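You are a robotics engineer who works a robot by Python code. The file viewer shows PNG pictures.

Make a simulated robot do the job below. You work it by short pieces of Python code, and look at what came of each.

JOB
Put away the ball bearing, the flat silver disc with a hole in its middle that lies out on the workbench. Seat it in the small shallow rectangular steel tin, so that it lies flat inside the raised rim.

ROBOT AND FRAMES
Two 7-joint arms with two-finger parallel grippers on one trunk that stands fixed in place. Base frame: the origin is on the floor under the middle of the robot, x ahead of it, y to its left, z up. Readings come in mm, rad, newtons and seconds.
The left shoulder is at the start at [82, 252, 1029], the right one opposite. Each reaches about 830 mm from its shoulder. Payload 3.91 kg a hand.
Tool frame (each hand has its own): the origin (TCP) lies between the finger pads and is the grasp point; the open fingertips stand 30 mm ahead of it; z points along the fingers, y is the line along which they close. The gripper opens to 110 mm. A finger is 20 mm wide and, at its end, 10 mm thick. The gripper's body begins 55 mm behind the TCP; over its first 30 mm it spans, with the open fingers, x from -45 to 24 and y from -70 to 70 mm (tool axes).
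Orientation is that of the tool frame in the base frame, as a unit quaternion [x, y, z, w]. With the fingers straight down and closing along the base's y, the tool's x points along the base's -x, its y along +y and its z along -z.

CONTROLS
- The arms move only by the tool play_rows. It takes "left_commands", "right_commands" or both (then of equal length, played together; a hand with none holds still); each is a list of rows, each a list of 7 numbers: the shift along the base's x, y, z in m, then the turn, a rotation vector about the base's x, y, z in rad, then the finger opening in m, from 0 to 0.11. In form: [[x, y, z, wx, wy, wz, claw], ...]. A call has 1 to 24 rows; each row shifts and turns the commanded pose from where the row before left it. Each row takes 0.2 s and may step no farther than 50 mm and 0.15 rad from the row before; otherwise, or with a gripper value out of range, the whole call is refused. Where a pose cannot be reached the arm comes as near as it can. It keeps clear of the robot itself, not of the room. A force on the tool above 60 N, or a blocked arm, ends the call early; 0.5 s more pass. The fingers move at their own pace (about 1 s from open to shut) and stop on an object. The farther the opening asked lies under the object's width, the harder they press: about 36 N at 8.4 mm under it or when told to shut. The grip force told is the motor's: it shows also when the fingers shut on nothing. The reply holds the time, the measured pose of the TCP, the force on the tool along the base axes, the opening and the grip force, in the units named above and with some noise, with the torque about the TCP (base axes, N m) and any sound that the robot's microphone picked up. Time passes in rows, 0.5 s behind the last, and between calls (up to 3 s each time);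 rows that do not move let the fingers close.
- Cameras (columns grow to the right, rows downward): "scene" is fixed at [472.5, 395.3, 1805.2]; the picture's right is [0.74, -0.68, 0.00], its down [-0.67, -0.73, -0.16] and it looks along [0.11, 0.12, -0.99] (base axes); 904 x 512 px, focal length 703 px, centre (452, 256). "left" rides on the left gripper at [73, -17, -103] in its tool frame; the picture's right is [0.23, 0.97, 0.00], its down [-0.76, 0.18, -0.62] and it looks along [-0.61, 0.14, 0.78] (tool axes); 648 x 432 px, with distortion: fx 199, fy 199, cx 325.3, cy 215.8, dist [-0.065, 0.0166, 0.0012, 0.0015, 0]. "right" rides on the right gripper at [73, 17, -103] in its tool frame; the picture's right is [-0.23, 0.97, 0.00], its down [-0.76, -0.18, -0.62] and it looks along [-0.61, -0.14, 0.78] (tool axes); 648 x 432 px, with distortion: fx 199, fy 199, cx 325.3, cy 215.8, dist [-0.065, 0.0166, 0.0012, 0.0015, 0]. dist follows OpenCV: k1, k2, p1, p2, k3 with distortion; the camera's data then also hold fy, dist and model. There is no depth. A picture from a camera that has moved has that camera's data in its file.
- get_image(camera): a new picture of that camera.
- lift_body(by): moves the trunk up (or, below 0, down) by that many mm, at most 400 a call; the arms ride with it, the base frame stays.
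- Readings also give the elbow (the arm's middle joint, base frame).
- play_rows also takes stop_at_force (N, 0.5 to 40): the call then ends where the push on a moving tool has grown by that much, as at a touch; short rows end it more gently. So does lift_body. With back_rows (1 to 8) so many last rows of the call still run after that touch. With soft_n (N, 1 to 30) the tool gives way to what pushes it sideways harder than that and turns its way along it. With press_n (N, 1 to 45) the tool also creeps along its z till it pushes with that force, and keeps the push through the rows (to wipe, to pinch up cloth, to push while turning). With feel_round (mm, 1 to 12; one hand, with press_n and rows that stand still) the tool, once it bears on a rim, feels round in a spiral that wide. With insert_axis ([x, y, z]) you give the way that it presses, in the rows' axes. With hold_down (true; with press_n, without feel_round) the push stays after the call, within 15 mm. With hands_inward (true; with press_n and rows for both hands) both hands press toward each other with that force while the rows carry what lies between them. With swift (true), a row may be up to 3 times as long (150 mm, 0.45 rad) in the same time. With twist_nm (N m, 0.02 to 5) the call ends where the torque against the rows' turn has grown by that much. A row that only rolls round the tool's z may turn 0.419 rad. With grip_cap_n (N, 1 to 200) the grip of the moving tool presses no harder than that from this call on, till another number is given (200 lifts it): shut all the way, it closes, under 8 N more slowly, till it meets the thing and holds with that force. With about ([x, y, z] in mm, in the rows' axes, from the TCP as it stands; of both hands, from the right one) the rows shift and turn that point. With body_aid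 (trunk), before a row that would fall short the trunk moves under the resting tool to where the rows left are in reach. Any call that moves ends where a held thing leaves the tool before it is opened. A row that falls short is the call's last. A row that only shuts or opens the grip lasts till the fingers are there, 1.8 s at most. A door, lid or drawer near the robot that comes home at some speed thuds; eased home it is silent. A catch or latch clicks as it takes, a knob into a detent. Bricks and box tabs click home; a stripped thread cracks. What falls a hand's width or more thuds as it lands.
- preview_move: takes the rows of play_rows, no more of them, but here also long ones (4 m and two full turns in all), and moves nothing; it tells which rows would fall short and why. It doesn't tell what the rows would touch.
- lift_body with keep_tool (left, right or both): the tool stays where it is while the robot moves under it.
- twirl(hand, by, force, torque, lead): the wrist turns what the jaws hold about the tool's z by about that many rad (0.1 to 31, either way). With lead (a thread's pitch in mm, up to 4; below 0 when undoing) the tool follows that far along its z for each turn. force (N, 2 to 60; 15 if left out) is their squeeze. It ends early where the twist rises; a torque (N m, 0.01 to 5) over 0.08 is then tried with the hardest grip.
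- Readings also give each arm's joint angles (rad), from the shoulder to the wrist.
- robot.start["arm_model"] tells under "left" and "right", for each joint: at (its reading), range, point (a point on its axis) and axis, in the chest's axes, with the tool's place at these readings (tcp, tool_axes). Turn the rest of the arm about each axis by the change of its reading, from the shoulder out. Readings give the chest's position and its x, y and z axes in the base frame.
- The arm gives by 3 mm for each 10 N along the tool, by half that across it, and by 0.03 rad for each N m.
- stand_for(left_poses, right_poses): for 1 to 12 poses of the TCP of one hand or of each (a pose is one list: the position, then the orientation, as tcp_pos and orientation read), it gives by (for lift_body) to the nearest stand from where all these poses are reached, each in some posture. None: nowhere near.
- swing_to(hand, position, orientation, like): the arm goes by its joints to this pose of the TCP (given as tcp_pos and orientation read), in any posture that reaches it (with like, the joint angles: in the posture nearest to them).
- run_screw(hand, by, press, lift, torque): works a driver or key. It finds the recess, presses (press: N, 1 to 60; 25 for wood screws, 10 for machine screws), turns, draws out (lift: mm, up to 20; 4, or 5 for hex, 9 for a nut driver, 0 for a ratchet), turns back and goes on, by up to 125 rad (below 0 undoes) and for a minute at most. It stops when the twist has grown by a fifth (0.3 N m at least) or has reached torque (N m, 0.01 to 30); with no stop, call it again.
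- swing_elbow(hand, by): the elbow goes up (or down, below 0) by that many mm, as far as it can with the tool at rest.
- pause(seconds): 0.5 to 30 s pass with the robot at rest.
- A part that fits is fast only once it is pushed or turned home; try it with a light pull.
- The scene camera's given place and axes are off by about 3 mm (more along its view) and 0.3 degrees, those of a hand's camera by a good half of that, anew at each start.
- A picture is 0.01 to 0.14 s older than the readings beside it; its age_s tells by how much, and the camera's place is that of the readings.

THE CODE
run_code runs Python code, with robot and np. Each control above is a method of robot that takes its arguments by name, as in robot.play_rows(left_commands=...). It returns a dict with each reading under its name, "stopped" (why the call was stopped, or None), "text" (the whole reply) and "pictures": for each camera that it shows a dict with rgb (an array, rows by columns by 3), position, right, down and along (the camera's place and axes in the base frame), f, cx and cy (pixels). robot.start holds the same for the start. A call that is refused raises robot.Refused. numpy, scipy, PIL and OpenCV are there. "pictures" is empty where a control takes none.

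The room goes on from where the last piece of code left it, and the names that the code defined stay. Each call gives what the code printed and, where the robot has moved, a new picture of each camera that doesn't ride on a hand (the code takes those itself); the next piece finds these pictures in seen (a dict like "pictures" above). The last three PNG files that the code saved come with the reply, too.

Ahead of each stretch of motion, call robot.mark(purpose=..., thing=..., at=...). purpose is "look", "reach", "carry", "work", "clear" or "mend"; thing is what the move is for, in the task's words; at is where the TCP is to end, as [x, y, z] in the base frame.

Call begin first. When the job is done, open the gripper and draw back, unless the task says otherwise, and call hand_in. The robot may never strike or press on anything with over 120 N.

Request:
begin()

```text
The code runs in /workdir/runs/start0.
t: 0.0
left_tcp_pos: [372.9, 446.2, 1112.5]
left_orientation: [-0.001, 1.0, 0.0, 0.0]
left_ft_force: [-0.2, 0.3, -0.6]
left_torque: [0.02, -0.01, 0.0]
left_finger_gap: 109.9
left_grip_force: 0.0
left_joint angles: [0.66, 2.058, 0.412, 1.806, 2.183, -1.866, 0.419]
left_elbow: [99.2, 536.6, 1198.3]
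right_tcp_pos: [497.3, 25.1, 1119.7]
right_orientation: [-0.001, 1.0, 0.0, -0.001]
right_ft_force: [0.3, 0.3, -0.2]
right_torque: [-0.03, 0.0, 0.02]
right_finger_gap: 110.0
right_grip_force: 0.1
right_joint angles: [2.585, 0.01, -1.269, 1.133, -1.292, 2.005, -1.894]
right_elbow: [382.5, -226.3, 1170.8]
trunk travel left (down, up): [-290.0, 225.0]
chest position: [65.9, -0.9, 1040.7]
chest axes: [[0.8275, 0.0003, -0.5615], [-0.0004, 1.0, 0.0], [0.5615, 0.0002, 0.8275]]
at 0 s; pictures: scene
```

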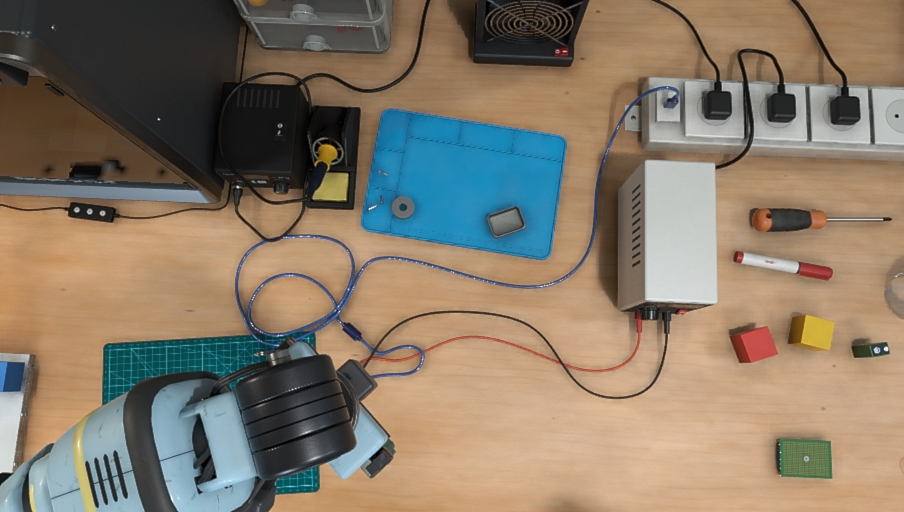

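```python
from PIL import Image
import cv2
print(robot.start.keys())
print(robot.start['arm_model'])
P={}
for c in ['scene','left','right']:
    r=robot.get_image(camera=c)
    P[c]=r['pictures'][c]
    print(c,{k:v for k,v in P[c].items() if k!='rgb'})
Image.fromarray(P['scene']['rgb'][90:280,340:590]).resize((1250,950),Image.BICUBIC).save('a.png')
Image.fromarray(P['left']['rgb']).resize((1296,864),Image.BICUBIC).save('b.png')
Image.fromarray(P['right']['rgb']).resize((1296,864),Image.BICUBIC).save('c.png')
```

```text
dict_keys(['stopped', 'text', 't', 'left_tcp_pos', 'left_orientation', 'left_ft_force', 'left_torque', 'left_finger_gap', 'left_grip_force', 'left_joint angles', 'left_elbow', 'right_tcp_pos', 'right_orientation', 'right_ft_force', 'right_torque', 'right_finger_gap', 'right_grip_force', 'right_joint angles', 'right_elbow', 'trunk travel left (down, up)', 'chest position', 'chest axes', 'pictures', 'arm_model'])
{'left': {'at': [0.66026, 2.05809, 0.4119, 1.80659, 2.18393, -1.86593, 0.41923], 'range': [[-1.15192, 2.96706], [-0.40143, 2.56563], [-2.56563, 2.56563], [0.03491, 2.51327], [-2.86234, 2.86234], [-2.00713, 2.00713], [-3.00197, 3.00197]], 'point': [[20.0, 182.0, 0.0], [20.0, 252.0, 0.0], [-8.7, 340.2, 36.9], [-60.4, 540.4, 148.3], [-10.2, 526.7, 236.9], [106.8, 445.5, 389.8], [137.7, 445.5, 344.3]], 'axis': [[0.0, -1.0, 0.0], [0.7898, 0.0, 0.6133], [0.2872, -0.8836, -0.3699], [0.8128, 0.4291, -0.394], [-0.5599, 0.3888, -0.7317], [-0.3363, -0.9137, -0.2282], [-0.5616, 0.0001, 0.8274]], 'slides': [False, False, False, False, False, False, False], 'tcp': [213.5, 445.4, 232.6], 'tool_axes': [[-0.8274, -0.0008, -0.5616], [-0.0006, 1.0, -0.0005], [0.5616, -0.0001, -0.8274]]}, 'right': {'at': [2.58448, 0.01082, -1.26903, 1.13272, -1.29207, 2.00608, -1.89386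], 'range': [[-1.15192, 2.96706], [-0.40143, 2.56563], [-2.56563, 2.56563], [0.03491, 2.51327], [-2.86234, 2.86234], [-2.00713, 2.00713], [-3.00197, 3.00197]], 'point': [[20.0, -182.0, 0.0], [20.0, -252.0, 0.0], [72.8, -253.1, 84.7], [188.6, -226.9, 287.4], [206.1, -154.8, 358.5], [206.3, 24.8, 465.1], [237.2, 24.8, 419.6]], 'axis': [[0.0, -1.0, 0.0], [0.8488, 0.0, -0.5288], [0.5287, -0.0107, 0.8487], [-0.8121, -0.2972, 0.5022], [0.0008, 0.86, 0.5103], [-0.7844, 0.317, -0.5331], [0.5621, 0.0, -0.8271]], 'slides': [False, False, False, False, False, False, False], 'tcp': [313.1, 24.8, 308.0], 'tool_axes': [[-0.8271, -0.0005, -0.5621], [-0.0004, 1.0, -0.0003], [0.5621, 0.0, -0.8271]]}}
scene {'position': array([ 472.5,  395.3, 1805.2]), 'right': array([ 0.7375, -0.6754,  0.    ]), 'down': array([-0.6662, -0.7274, -0.1645]), 'along': array([ 0.1111,  0.1213, -0.9864]), 'f': 703.4, 'cx': 452.0, 'cy': 256.0, 'age_s': 0.043}
left {'position': array([ 301.4,  428.5, 1215.9]), 'right': array([-0.2286,  0.9736, -0.0014]), 'down': array([0.7605, 0.1795, 0.6241]), 'along': array([ 0.6079,  0.1416, -0.7814]), 'f': 199.0, 'cx': 325.3, 'cy': 215.8, 'fy': 199.0, 'dist': array([-0.065 ,  0.0166,  0.0012,  0.0015,  0.    ]), 'model': 'radial', 'age_s': 0.028}
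right {'position': array([ 424.6,   42.3, 1222.3]), 'right': array([2.256e-01, 9.743e-01, 9.000e-04]), 'down': array([ 0.7617, -0.177 ,  0.6233]), 'along': array([ 0.6073, -0.14  , -0.782 ]), 'f': 199.0, 'cx': 325.3, 'cy': 215.8, 'fy': 199.0, 'dist': array([-0.065 ,  0.0166,  0.0012,  0.0015,  0.    ]), 'model': 'radial', 'age_s': 0.019}
at 0 s; pictures: a.png, b.png, c.png
```

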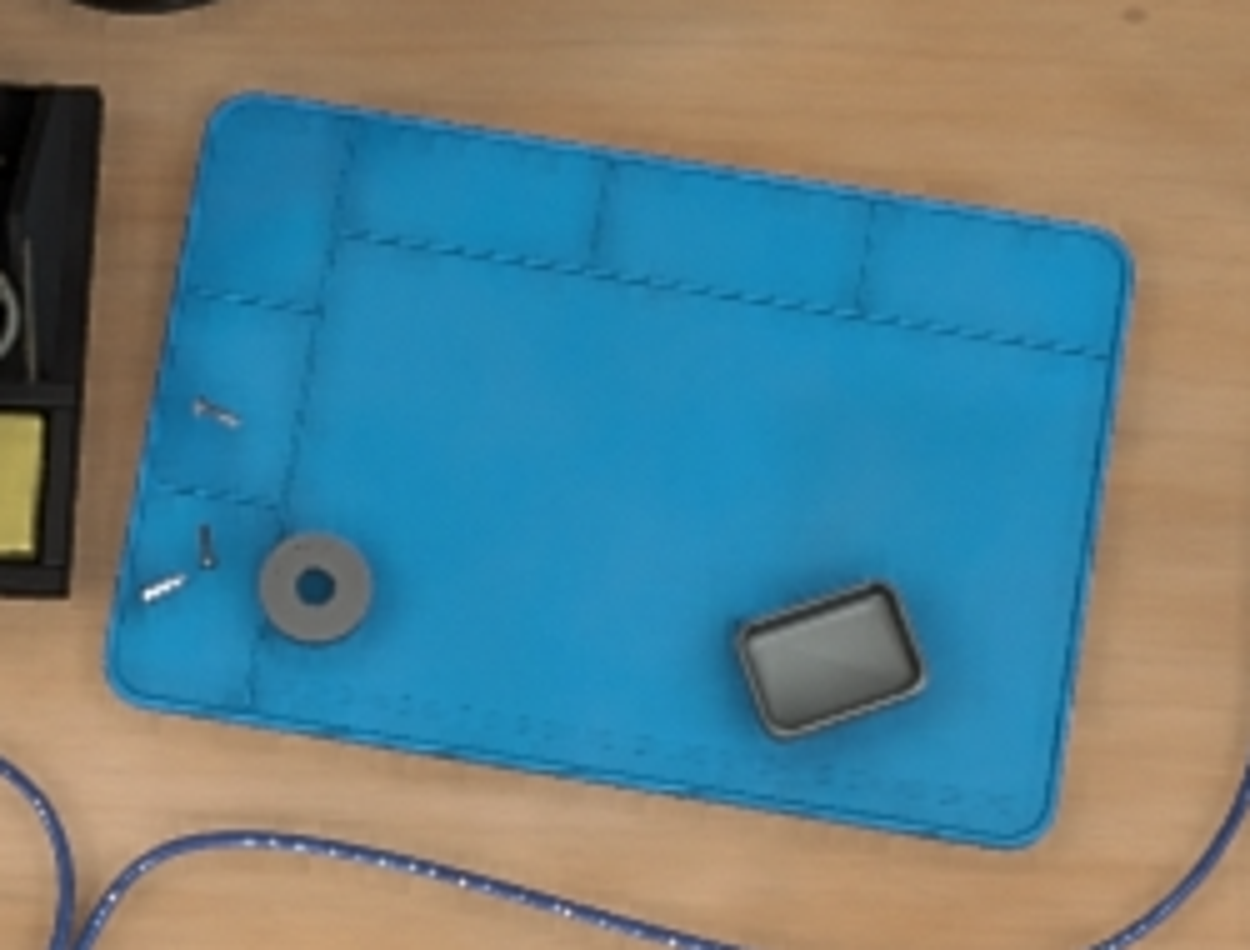

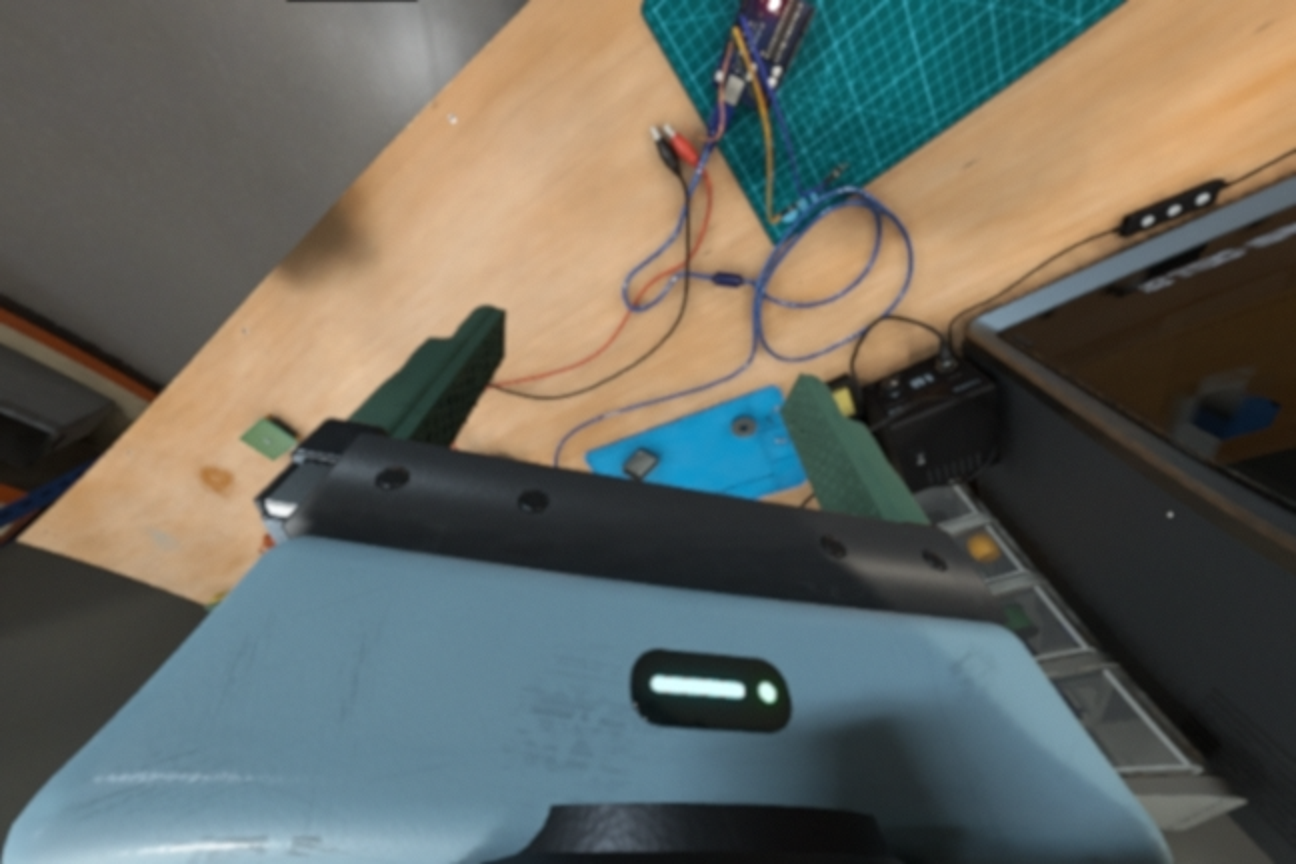

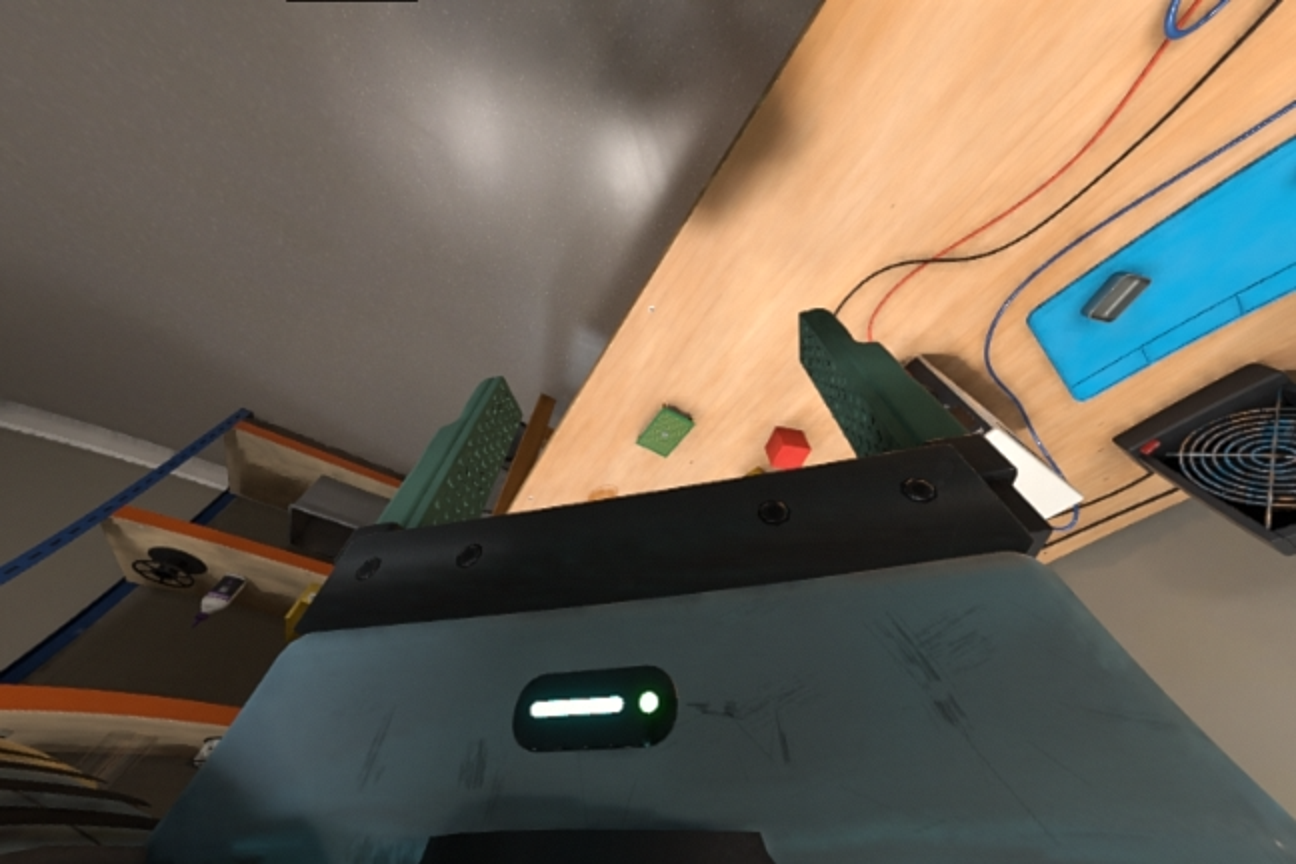

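```python
from scipy.spatial.transform import Rotation as R
def grab(c,n=6):
    ps=[robot.get_image(camera=c)['pictures'][c] for i in range(n)]
    p=dict(ps[-1]); p['rgb']=np.mean([q['rgb'].astype(float) for q in ps],0).round().astype(np.uint8)
    for k in ['position','right','down','along']: p[k]=np.mean([q[k] for q in ps],0)
    return p
def ray(p,u,v):
    # u,v: pixel centre index coordinates
    if 'dist' in p:
        K=np.array([[p['f'],0,p['cx']],[0,p['fy'],p['cy']],[0,0,1]])
        x,y=cv2.undistortPointsIter(np.array([[[u,v]]],float),K,np.array(p['dist']),None,None,(3,100,1e-9))[0,0]
    else:
        x,y=(u+.5-p['cx'])/p['f'],(v+.5-p['cy'])/p['f']
    d=x*p['right']+y*p['down']+p['along']
    return np.array(p['position']),d/np.linalg.norm(d)
def proj(p,X):
    X=np.atleast_2d(X)-p['position']
    c=np.stack([X@p['right'],X@p['down'],X@p['along']],1)
    if 'dist' in p:
        K=np.array([[p['f'],0,p['cx']],[0,p['fy'],p['cy']],[0,0,1]])
        return cv2.projectPoints(c,np.zeros(3),np.zeros(3),K,np.array(p['dist']))[0][:,0]
    return c[:,:2]/c[:,2:]*p['f']+[p['cx']-.5,p['cy']-.5]
def tri(*rs):
    A=sum(np.eye(3)-np.outer(d,d) for o,d in rs); b=sum((np.eye(3)-np.outer(d,d))@o for o,d in rs)
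    X=np.linalg.solve(A,b)
    return X.round(1),[round(float(np.linalg.norm(np.cross(X-o,d))),1) for o,d in rs]
def onz(p,u,v,z):
    o,d=ray(p,u,v); return o+d*(z-o[2])/d[2]
def crop(p,u0,v0,w,h,s,name):
    Image.fromarray(p['rgb'][v0:v0+h,u0:u0+w]).resize((w*s,h*s),Image.BICUBIC).save(name)
P={c:grab(c) for c in ['scene','left','right']}
S,L,Rr=P['scene'],P['left'],P['right']
s=lambda u,v:ray(S,340+u/5-.5,90+v/5-.5)
l=lambda u,v:ray(L,u/2-.5,v/2-.5)
r_=lambda u,v:ray(Rr,u/2-.5,v/2-.5)
print('bearing',tri(s(316,588),l(743,426)))
print('tin',tri(s(832,660),l(641,464),r_(1117,297)))
print('tin',tri(s(832,660),l(641,464)),tri(s(832,660),r_(1117,297)))
print('mat corner',tri(s(1043,838),l(588,456),r_(1029,317)))
print('mat corner',tri(s(115,698),l(778,387)))
print('mat corner',tri(s(1125,238),r_(1080,400)))
crop(S,380,180,160,70,9,'a.png')
crop(L,285,185,130,70,10,'b.png')
crop(Rr,505,110,110,100,10,'c.png')
```

```text
bearing (array([581.3, 617.4, 806.6]), [1.5, 1.5])
tin (array([673.5, 501. , 813. ]), [2.1, 1.3, 1.9])
tin (array([676.6, 501.1, 808.3]), [0.4, 0.4]) (array([673.8, 501.6, 813.4]), [1.9, 1.9])
mat corner (array([685.6, 424.9, 800.9]), [2.7, 1.5, 1.7])
mat corner (array([515.7, 634.4, 807.3]), [0.9, 0.9])
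mat corner (array([829.2, 538. , 799.6]), [1.9, 1.9])
at 0 s; pictures: a.png, b.png, c.png
```

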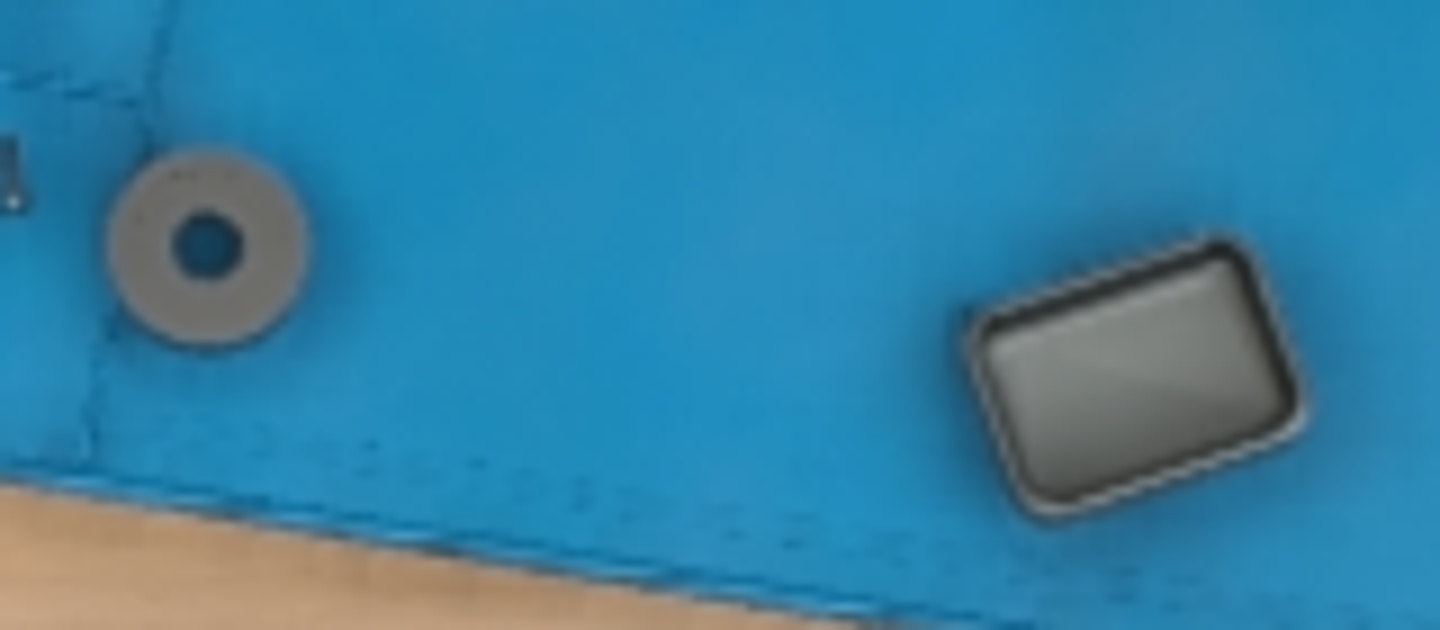

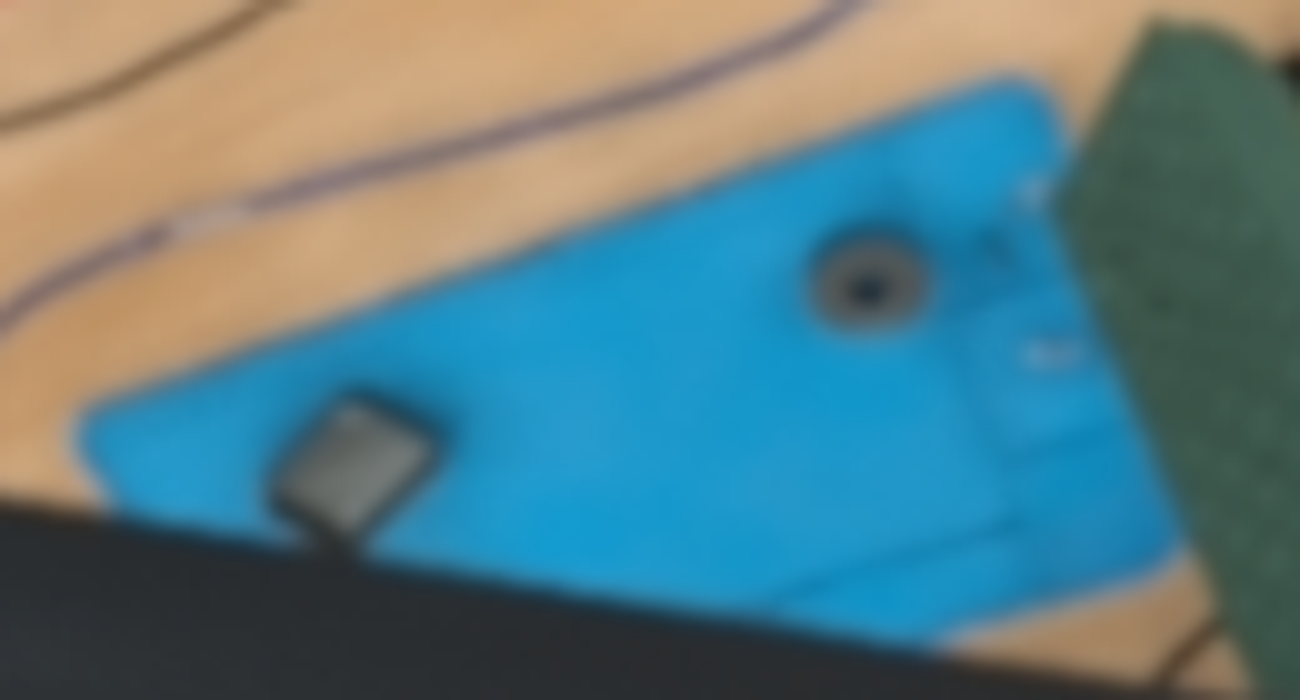

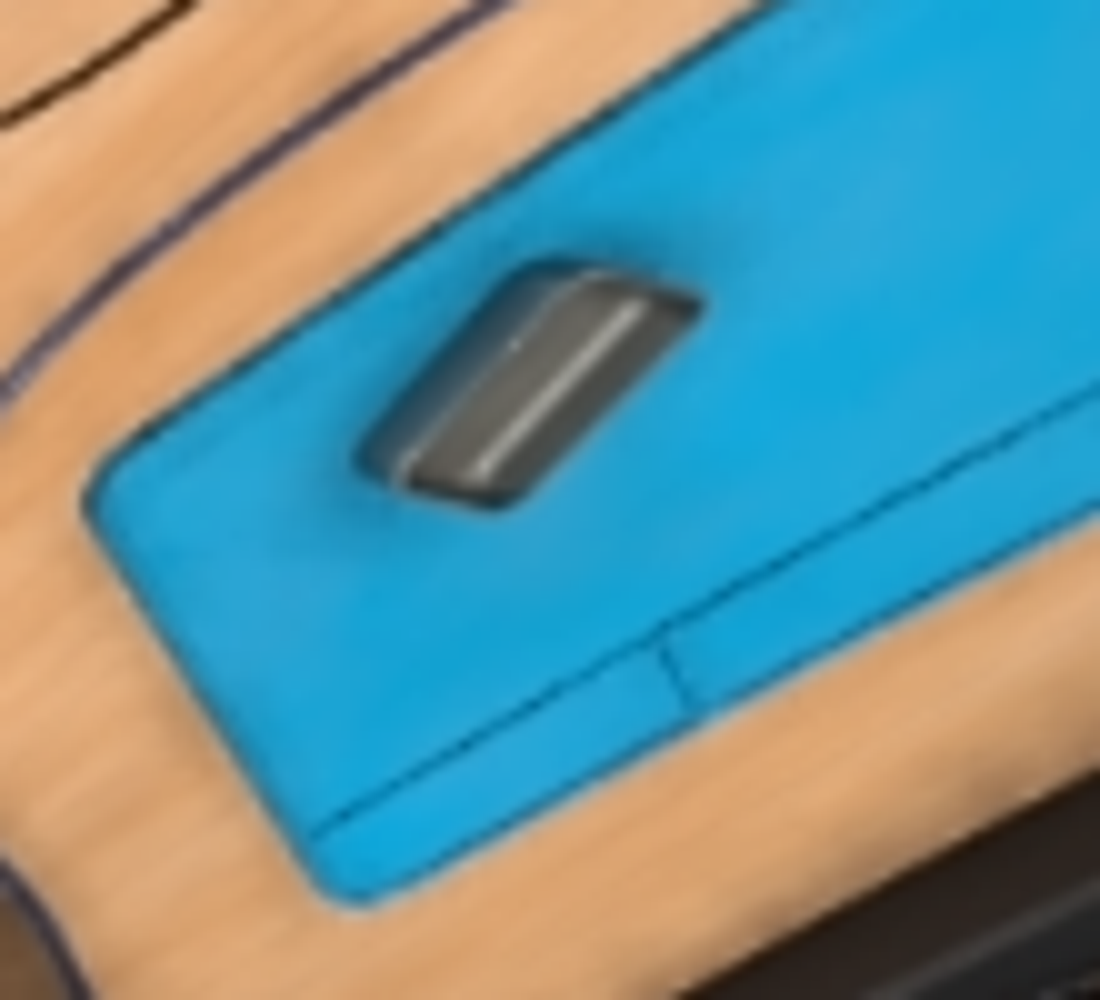

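```python
S=grab('scene',12)
crop(S,200,60,240,200,5,'a.png')
crop(S,482,200,50,44,22,'b.png')
crop(L,390,140,130,120,8,'c.png')
for n,(u,v,z) in dict(st1=(354,208,810),st2=(360,108,810),iron=(326,153,900),iron_end=(312,195,950),iron_end2=(312,195,880),pr=(222,203,800),ps=(618,185,900),ps2=(620,305,900)).items(): print(n,onz(S,u,v,z).round())
```

```text
st1 [527. 665. 810.]
st2 [634. 773. 810.]
iron [545. 722. 900.]
iron_end [492. 675. 950.]
iron_end2 [494. 698. 880.]
pr [390. 804. 800.]
ps [801. 427. 900.]
ps2 [691. 312. 900.]
at 0 s; pictures: a.png, b.png, c.png
```

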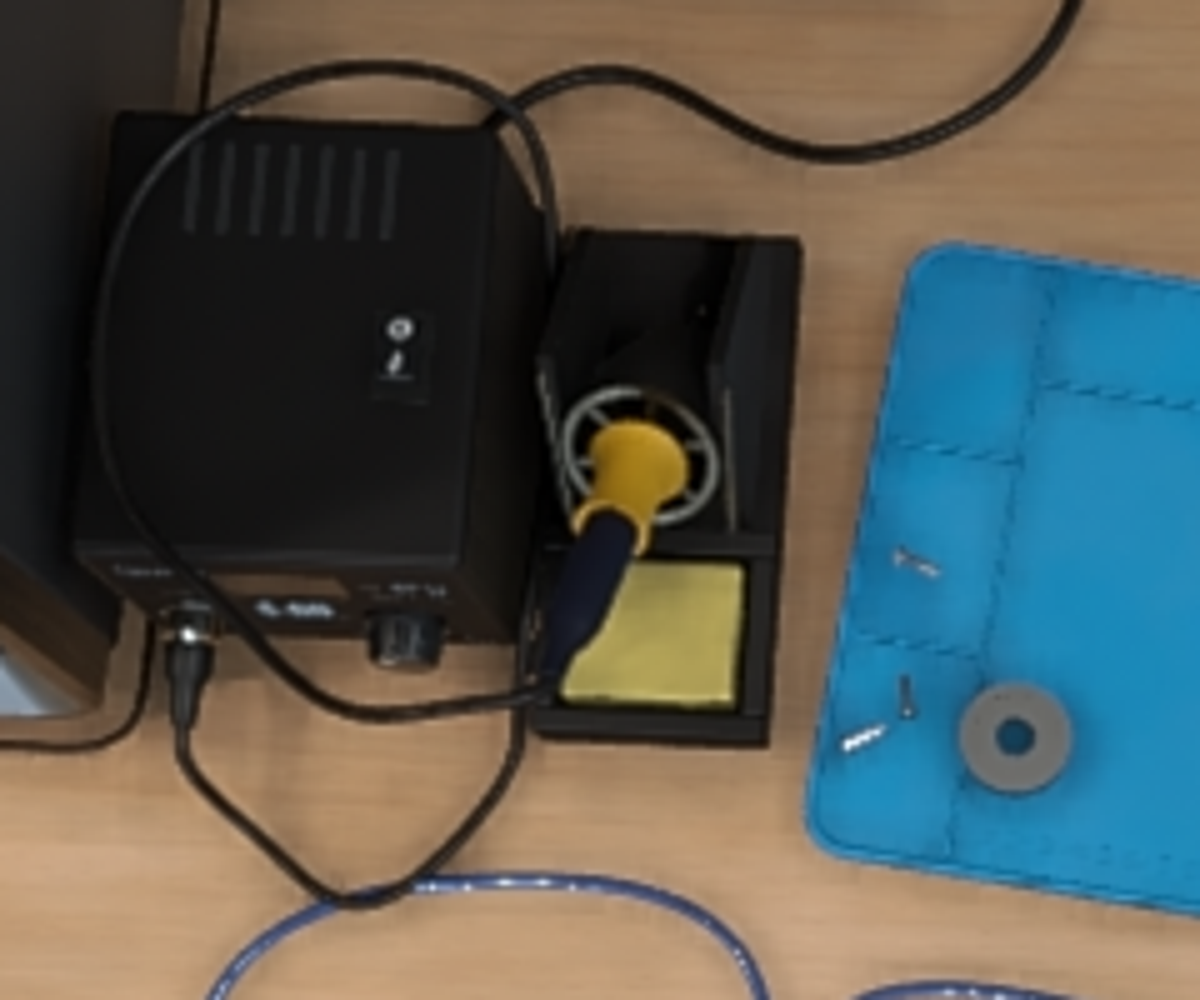

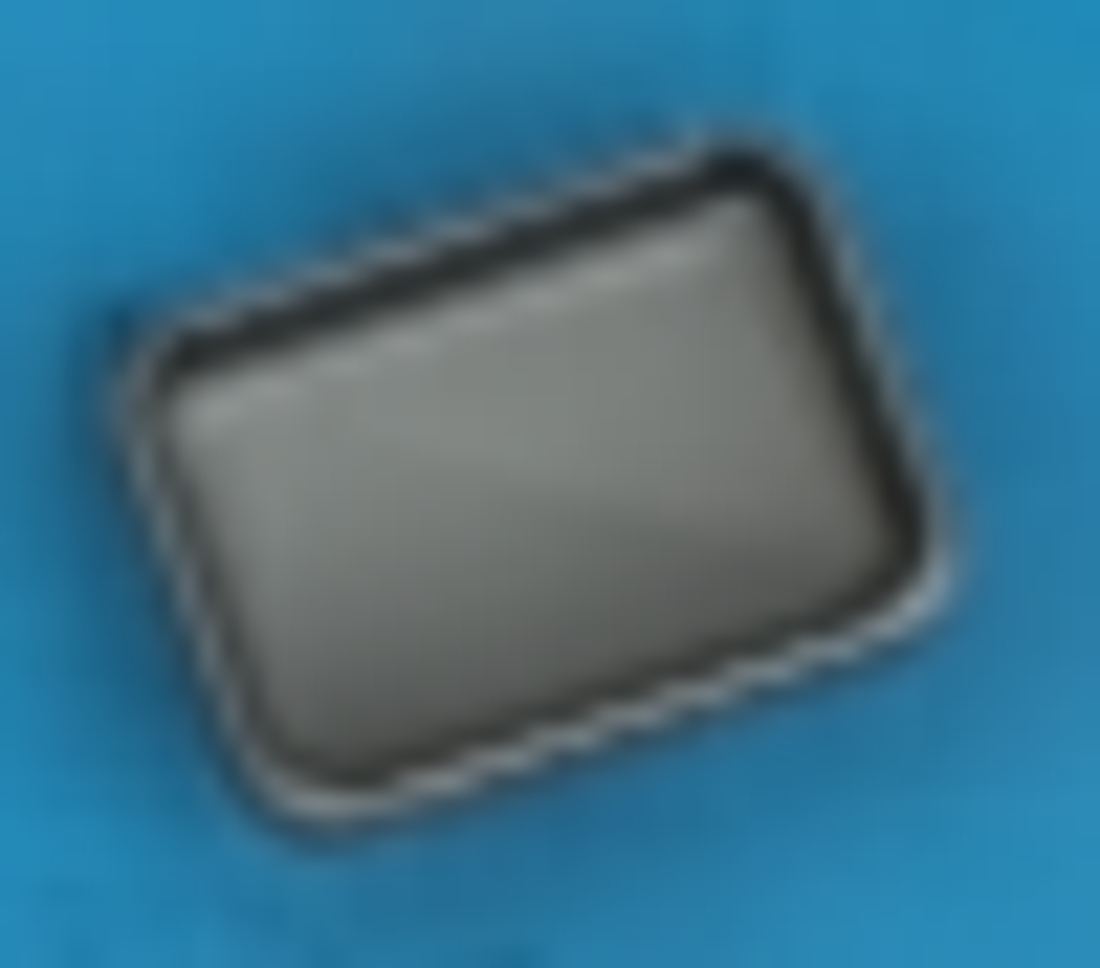

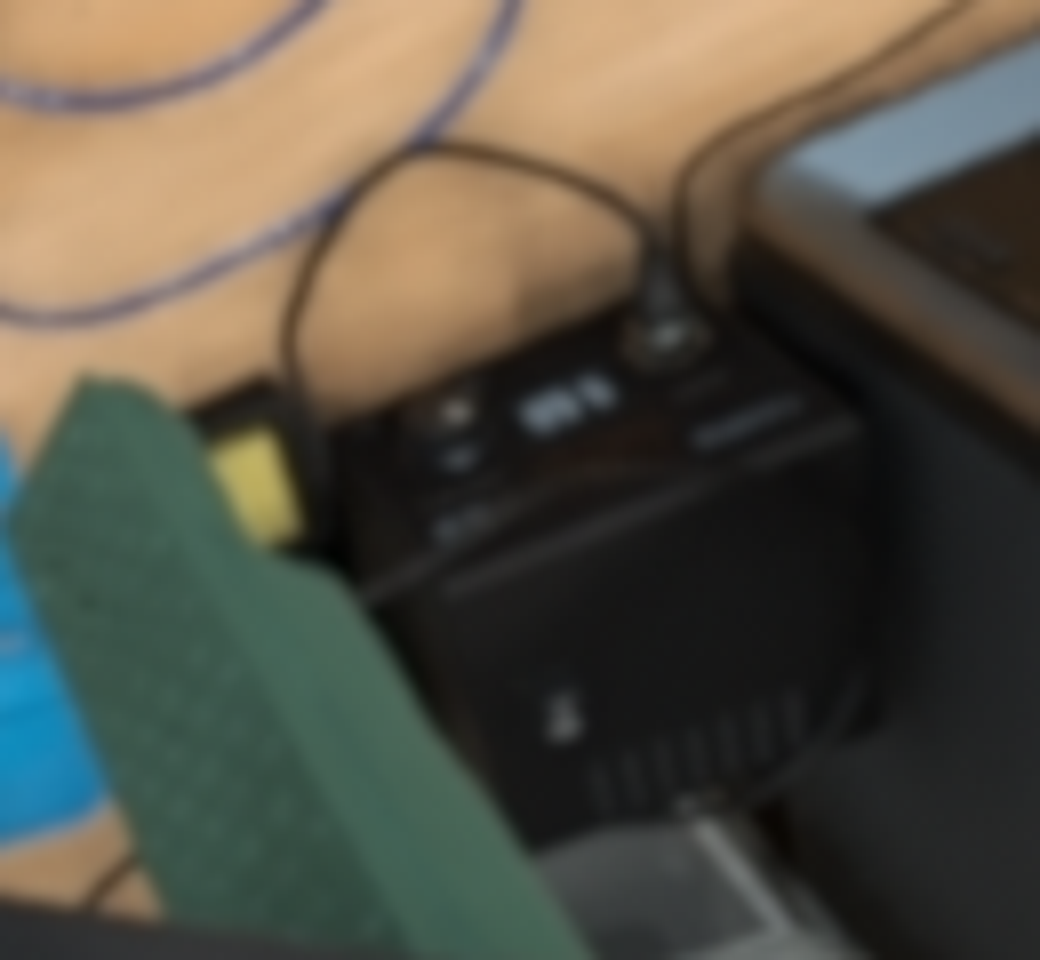

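```python
a=onz(S,330,208,810); b=onz(S,337,107,810)
dd=(b-a)/np.linalg.norm(b-a); nn=np.array([-dd[1],dd[0],0])
B=np.array([581.3,617.4,807])
for n,(u,v) in dict(ring=(328,151),collar=(322,165),mid=(315,183),end=(309,198)).items():
    o,d=ray(S,u,v); X=o+d*((a-o)@nn)/(d@nn); print(n,X.round(),((X-B)@nn).round(),((X-B)@dd).round())
st=robot.start
T=np.array(st['left_tcp_pos']); Rm=R.from_quat(st['left_orientation']).as_matrix()
im=np.array(Image.fromarray(S['rgb'][310:512,180:420]).resize((1200,1010),Image.BICUBIC))
def pp(x): return tuple(int(k) for k in ((proj(S,T+Rm@np.array(x,float))[0]+.5-[180,310])*5).round())
for z,c in [(-55,(255,0,0)),(-85,(255,255,0))]:
    q=[(-45,-70,z),(24,-70,z),(24,70,z),(-45,70,z)]
    for i in range(4): cv2.line(im,pp(q[i]),pp(q[(i+1)%4]),c,1)
cv2.circle(im,pp((73,-17,-103)),6,(0,255,0),2);cv2.circle(im,pp((0,0,0)),6,(255,0,255),2)
Image.fromarray(im).save('a.png')
f=lambda u,v,z=814:onz(S,482+u/22-.5,200+v/22-.5,z)
E=dict(top=(f(220,312),f(660,165)),bot=(f(430,785),f(850,645)),left=(f(145,470),f(230,700)),right=(f(835,240),f(930,480)))
for k,(p,q) in E.items(): print(k,p.round(1),q.round(1),np.degrees(np.arctan2(*(q-p)[1::-1])))
ul=E['top'][1]-E['top'][0]; ul/=np.linalg.norm(ul); us=np.array([-ul[1],ul[0],0])
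print((np.mean(E['top'],0)-np.mean(E['bot'],0))@us,(np.mean(E['right'],0)-np.mean(E['left'],0))@ul)
```

```text
ring [552. 739. 855.] 106.0 66.0
collar [530. 717. 889.] 106.0 35.0
mid [506. 692. 926.] 106.0 -0.0
end [487. 673. 955.] 106.0 -27.0
top [668.  523.3 814. ] [696.1 511.  814. ] -23.65463240451058
bot [656.6 491.  814. ] [683.2 479.2 814. ] -23.79659029847875
left [657.2 518.9 814. ] [650.8 503.9 814. ] -113.0425094932153
right [701.1 499.6 814. ] [694.6 483.7 814. ] -112.16109950028789
34.27425220643943 48.11049183856322
at 0 s; pictures: a.png
```

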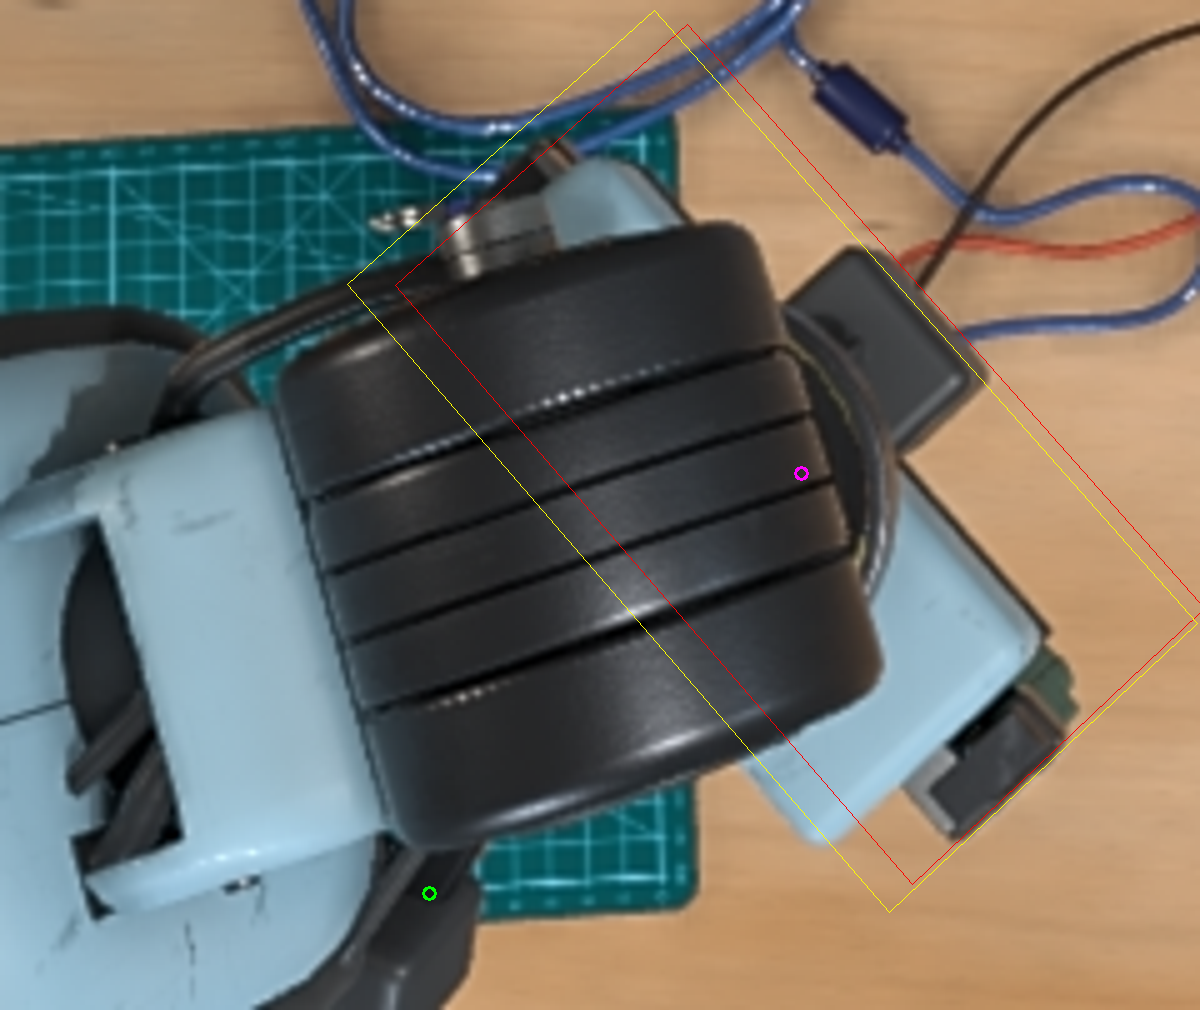

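```python
def state(n=1):
    rs=[robot.get_image(camera='left') for i in range(n)]
    return rs
r=robot.get_image(camera='left'); print(r.keys()); print(r['text'])
print(robot.preview_move(left_commands=[[.208,.171,-.21,0,0,0,.048],[0,0,-.065,0,0,0,.048],[0,0,.04,0,0,0,.03],[.095,-.116,0,0,0,-.41,.03],[0,0,-.035,0,0,0,.03]])['text'])
crop(L,170,140,130,100,9,'a.png')
crop(L,370,170,130,100,9,'b.png')
```

```text
dict_keys(['stopped', 'text', 'taken', 'pictures'])
taken
left hand would fall short: row 4 (row 4: joint 2 at its end (1 is at the shoulder); short by 18.0 mm and 0.052 rad; another posture of the arm reaches the last pose; with body_aid the robot looks for a place from which the rows are in reach)
at 0 s; pictures: scene, a.png, b.png
```

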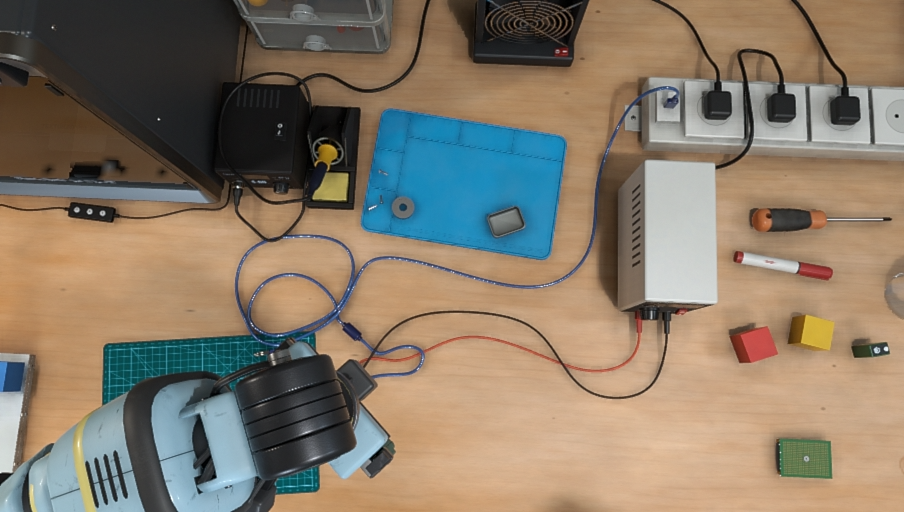

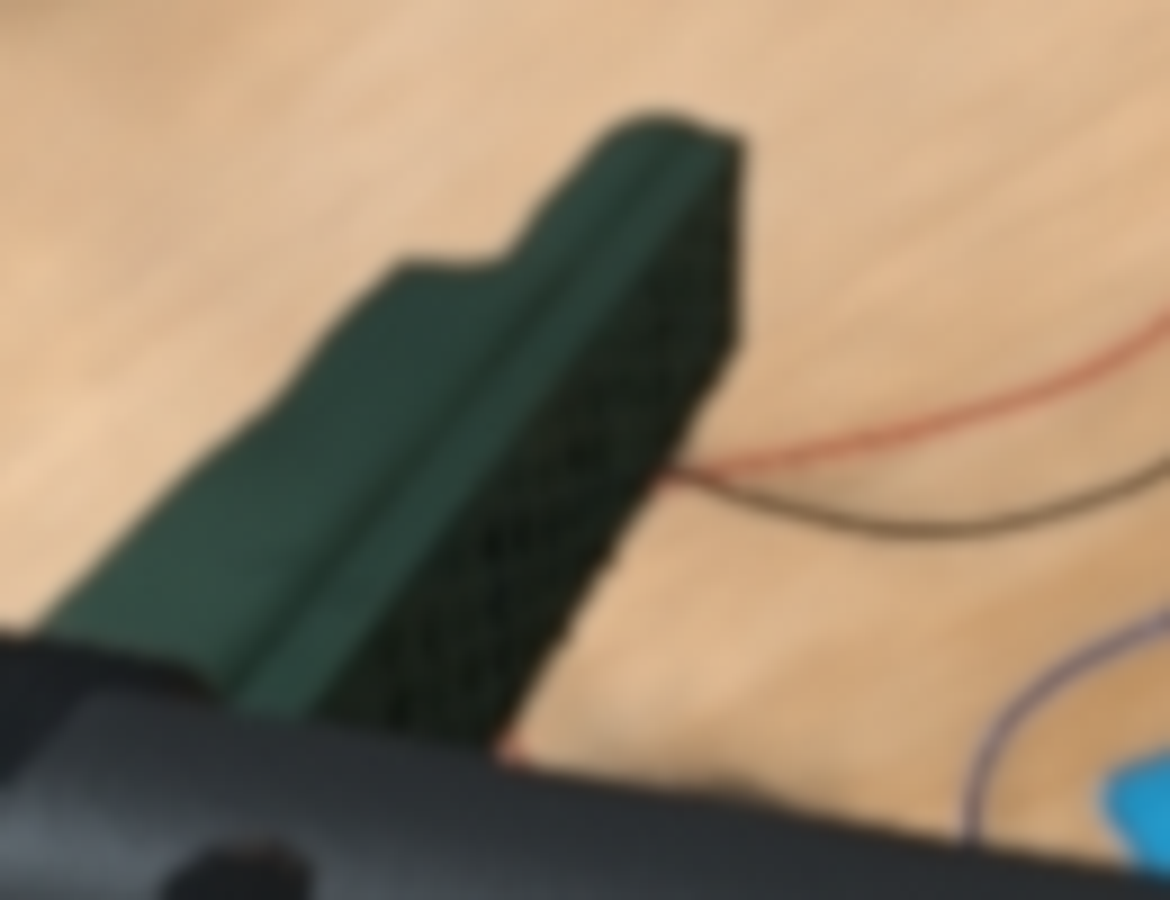

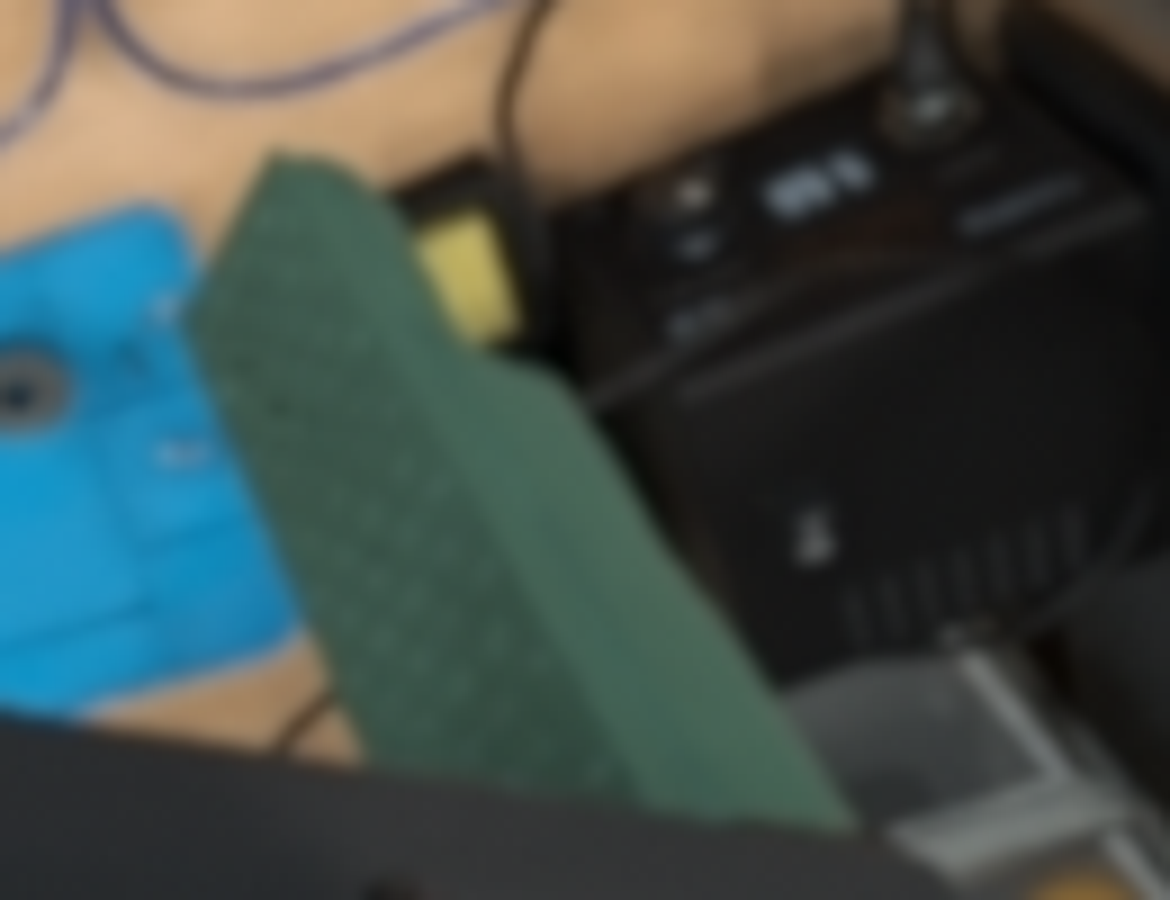

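```python
from scipy.optimize import least_squares
M=st['arm_model']['left']; q0=np.array(M['at']); rng=np.array(M['range'])
CP=np.array(st['chest position']); CA=np.array(st['chest axes']).T
def fk(q,CP=CP,CA=CA):
    Rt=np.eye(3); t=np.zeros(3); pts=[]
    for i in range(7):
        p=np.array(M['point'][i]); a=np.array(M['axis'][i]); pts.append(Rt@p+t)
        Ri=R.from_rotvec(a/np.linalg.norm(a)*(q[i]-q0[i])).as_matrix()
        t=Rt@(p-Ri@p)+t; Rt=Rt@Ri
    return CA@(Rt@np.array(M['tcp'])+t)+CP, CA@Rt@np.array(M['tool_axes']).T, np.array(pts)@CA.T+CP
print([x.round(2) for x in fk(q0)])
def Rd(yaw): return R.from_euler('z',yaw,degrees=True)*R.from_quat([0,1,0,0])
def ik(p,Rr_,qi,w=0.01):
    def f(q):
        x,m,_=fk(q); return np.r_[(x-p),200*R.from_matrix(m@Rr_.as_matrix().T).as_rotvec(),w*(q-qi)]
    s=least_squares(f,np.clip(qi,rng[:,0]+.01,rng[:,1]-.01),bounds=(rng[:,0],rng[:,1])); return s.x,np.linalg.norm(s.fun[:6])
np.set_printoptions(suppress=True,precision=3,linewidth=160)
g=np.random.default_rng(0)
for p,y in [((581,617,835),0),((675,501,845),-23)]:
    out=[]
    for k in range(40):
        q,e=ik(np.array(p),Rd(y),g.uniform(rng[:,0],rng[:,1]) if k else q0)
        if e<1: out.append(np.r_[q,fk(q)[2][3].round(),np.min(np.minimum(q-rng[:,0],rng[:,1]-q))])
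    out=np.array(out); print(out[np.argsort(-out[:,-1])][:16].round(2))
print(robot.stand_for(left_poses=[[581,617,900,0,1,0,0],[581,617,835,0,1,0,0],[675,501,875,*Rd(-23).as_quat()],[675,501,840,*Rd(-23).as_quat()]])['text'])
```

```text
[array([ 373.  ,  444.61, 1113.3 ]), array([[-1., -0.,  0.],
       [-0.,  1., -0.],
       [-0., -0., -1.]]), array([[  82.38,  181.11, 1029.47],
       [  82.35,  251.11, 1029.47],
       [  79.28,  339.3 , 1076.12],
       [  98.97,  539.51, 1197.33],
       [ 190.27,  525.84, 1242.46],
       [ 372.97,  444.71, 1303.29],
       [ 372.99,  444.71, 1248.29]])]
[[   2.27    0.29    1.84    0.74    1.28    1.45    2.14  392.    375.   1054.      0.56]
 [   2.19    0.28    1.65    0.74   -1.65   -1.53   -1.02  394.    372.   1034.      0.47]
 [   2.12    0.28    1.48    0.74   -1.47   -1.6    -1.02  394.    372.   1018.      0.4 ]
 [  -0.71    2.21    0.9     0.74    2.02   -1.39   -0.29  297.    504.   1068.      0.36]
 [   2.      0.97   -1.19    0.74    1.33   -1.66   -0.26  292.    510.   1005.      0.35]
 [   2.43    0.37    2.23    0.74    0.82    1.29    2.23  379.    393.   1089.      0.33]
 [  -0.65    2.25    0.7     0.74    2.17   -1.34   -0.32  301.    499.   1079.      0.32]
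 [  -0.6     2.29    0.53    0.74    2.32   -1.3    -0.35  306.    492.   1089.      0.28]
 [   2.      0.31    1.18    0.74    2.01    1.73    2.16  388.    379.    988.      0.27]
 [   2.46    0.39    2.32    0.74    0.71    1.27    2.26  375.    398.   1095.      0.24]
 [   1.96    0.32    1.1     0.74    2.11    1.77    2.18  386.    382.    980.      0.24]
 [  -0.62    2.27    0.59    0.74   -0.87    1.31    2.8   304.    494.   1086.      0.2 ]
 [  -0.67    2.23    0.77    0.74   -1.02    1.36    2.83  300.    501.   1075.      0.17]
 [  -0.67    2.23    0.78    0.74   -1.03    1.36    2.84  299.    501.   1075.      0.17]
 [   1.77    0.84   -0.48    0.74    0.78   -1.84   -0.36  307.    490.    963.      0.17]
 [  -0.99    2.15    1.58    0.74    1.57   -1.56   -0.25  291.    512.   1027.      0.16]]
[[   2.2     0.49   -1.85    0.19    1.83   -1.55   -0.71  390.    381.   1032.      0.15]
 [   2.25    0.34    2.41    0.19    0.7     1.5     2.28  390.    381.   1032.      0.15]
 [   2.15    0.31    1.26    0.19    1.89    1.61    2.25  390.    381.   1032.      0.15]
 [   2.2     0.49   -1.84    0.19    1.82   -1.55   -0.71  390.    381.   1032.      0.15]
 [   2.17    0.31    1.56    0.19    1.58    1.58    2.24  390.    381.   1032.      0.15]
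 [   2.16    0.31    1.41    0.19    1.73    1.59    2.24  390.    381.   1032.      0.15]
 [   2.11    0.46   -0.78    0.19    0.81   -1.65   -0.73  390.    381.   1032.      0.15]
 [   2.13    0.48   -1.03    0.19    1.05   -1.63   -0.72  390.    381.   1032.      0.15]
 [   2.1     0.34    0.74    0.19    2.42    1.65    2.28  390.    381.   1032.      0.15]
 [   2.09    0.36    0.47    0.19    2.7     1.67    2.3   390.    381.   1032.      0.15]
 [   2.13    0.32    1.1     0.19    2.05    1.62    2.25  390.    381.   1032.      0.15]
 [   2.1     0.46   -0.71    0.19    0.74   -1.65   -0.73  390.    381.   1032.      0.15]
 [   2.12    0.33    0.93    0.19    2.22    1.64    2.26  390.    381.   1032.      0.15]
 [   2.11    0.34    0.76    0.19    2.41    1.65    2.28  390.    381.   1032.      0.15]
 [   2.09    0.45   -0.55    0.19    0.58   -1.66   -0.75  390.    381.   1032.      0.15]
 [   2.1     0.45   -0.6     0.19    0.64   -1.66   -0.74  390.    381.   1032.      0.15]]
by: None
at 0 s; pictures: scene
```

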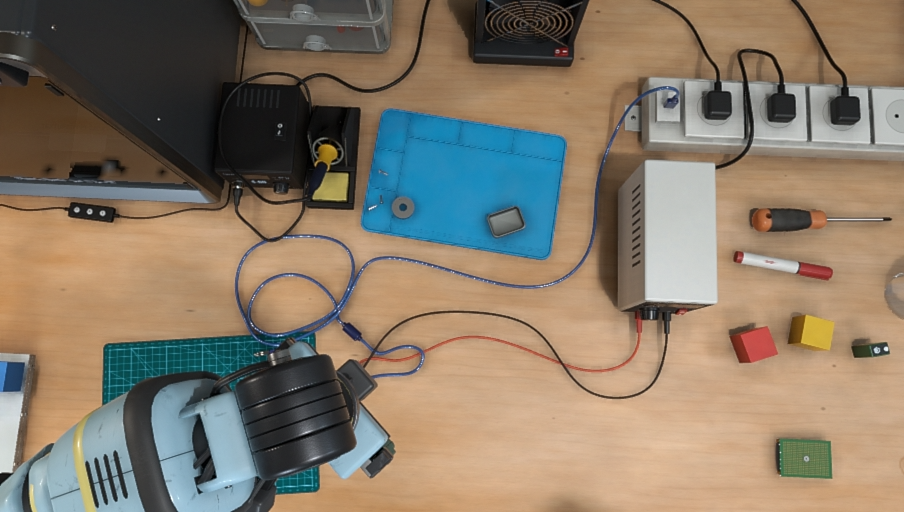

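```python
def Ro(yaw,tilt=0): return R.from_euler('z',yaw,degrees=True)*R.from_euler('y',-tilt,degrees=True)*R.from_quat([0,1,0,0])
print(Ro(0,10).as_matrix())
for p in [(581,617,900),(581,617,835),(675,501,875),(675,501,840),(660,495,840),(690,507,840),(710,515,840),(675,501,700),(675,501,1000)]:
    print(p,[robot.stand_for(left_poses=[[*p,*Ro(-23,t).as_quat()]])['text'] for t in (0,5,10)])
def rows_for(poses,p0,R0):
    rows=[]
    for p,Rn,c in poses:
        rows.append([*((np.array(p)-p0)/1000),*(Rn*R0.inv()).as_rotvec(),c]); p0=np.array(p,float); R0=Rn
    return [[float(x) for x in r] for r in rows]
R0=R.from_quat(st['left_orientation'])
for t in (4,6,8,10,12,15):
    ps=[((581,617,900),Ro(0,t),.048),((581-30*np.sin(np.radians(t)),617,835),Ro(0,t),.048),((581,617,870),Ro(0,t),.03),((675-28*np.sin(np.radians(t)),501+12*np.sin(np.radians(t)),870),Ro(-23,t),.03),((675-28*np.sin(np.radians(t)),501+12*np.sin(np.radians(t)),840),Ro(-23,t),.03)]
    print(t,robot.preview_move(left_commands=rows_for(ps,T,R0))['text'])
```

```text
[[-0.985  0.     0.174]
 [ 0.     1.     0.   ]
 [-0.174  0.    -0.985]]
(581, 617, 900) ['by: None', 'by: None', 'by: 0.0']
(581, 617, 835) ['by: -100.0', 'by: -100.0', 'by: -100.0']
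(675, 501, 875) ['by: None', 'by: None', 'by: None']
(675, 501, 840) ['by: None', 'by: None', 'by: -100.0']
(660, 495, 840) ['by: None', 'by: -100.0', 'by: -100.0']
(690, 507, 840) ['by: None', 'by: None', 'by: None']
(710, 515, 840) ['by: None', 'by: None', 'by: None']
(675, 501, 700) ['by: -200.0', 'by: -200.0', 'by: -200.0']
(675, 501, 1000) ['by: None', 'by: None', 'by: None']
4 every row is in reach
6 every row is in reach
8 every row is in reach
10 every row is in reach
12 every row is in reach
15 every row is in reach
at 0 s; pictures: scene
```

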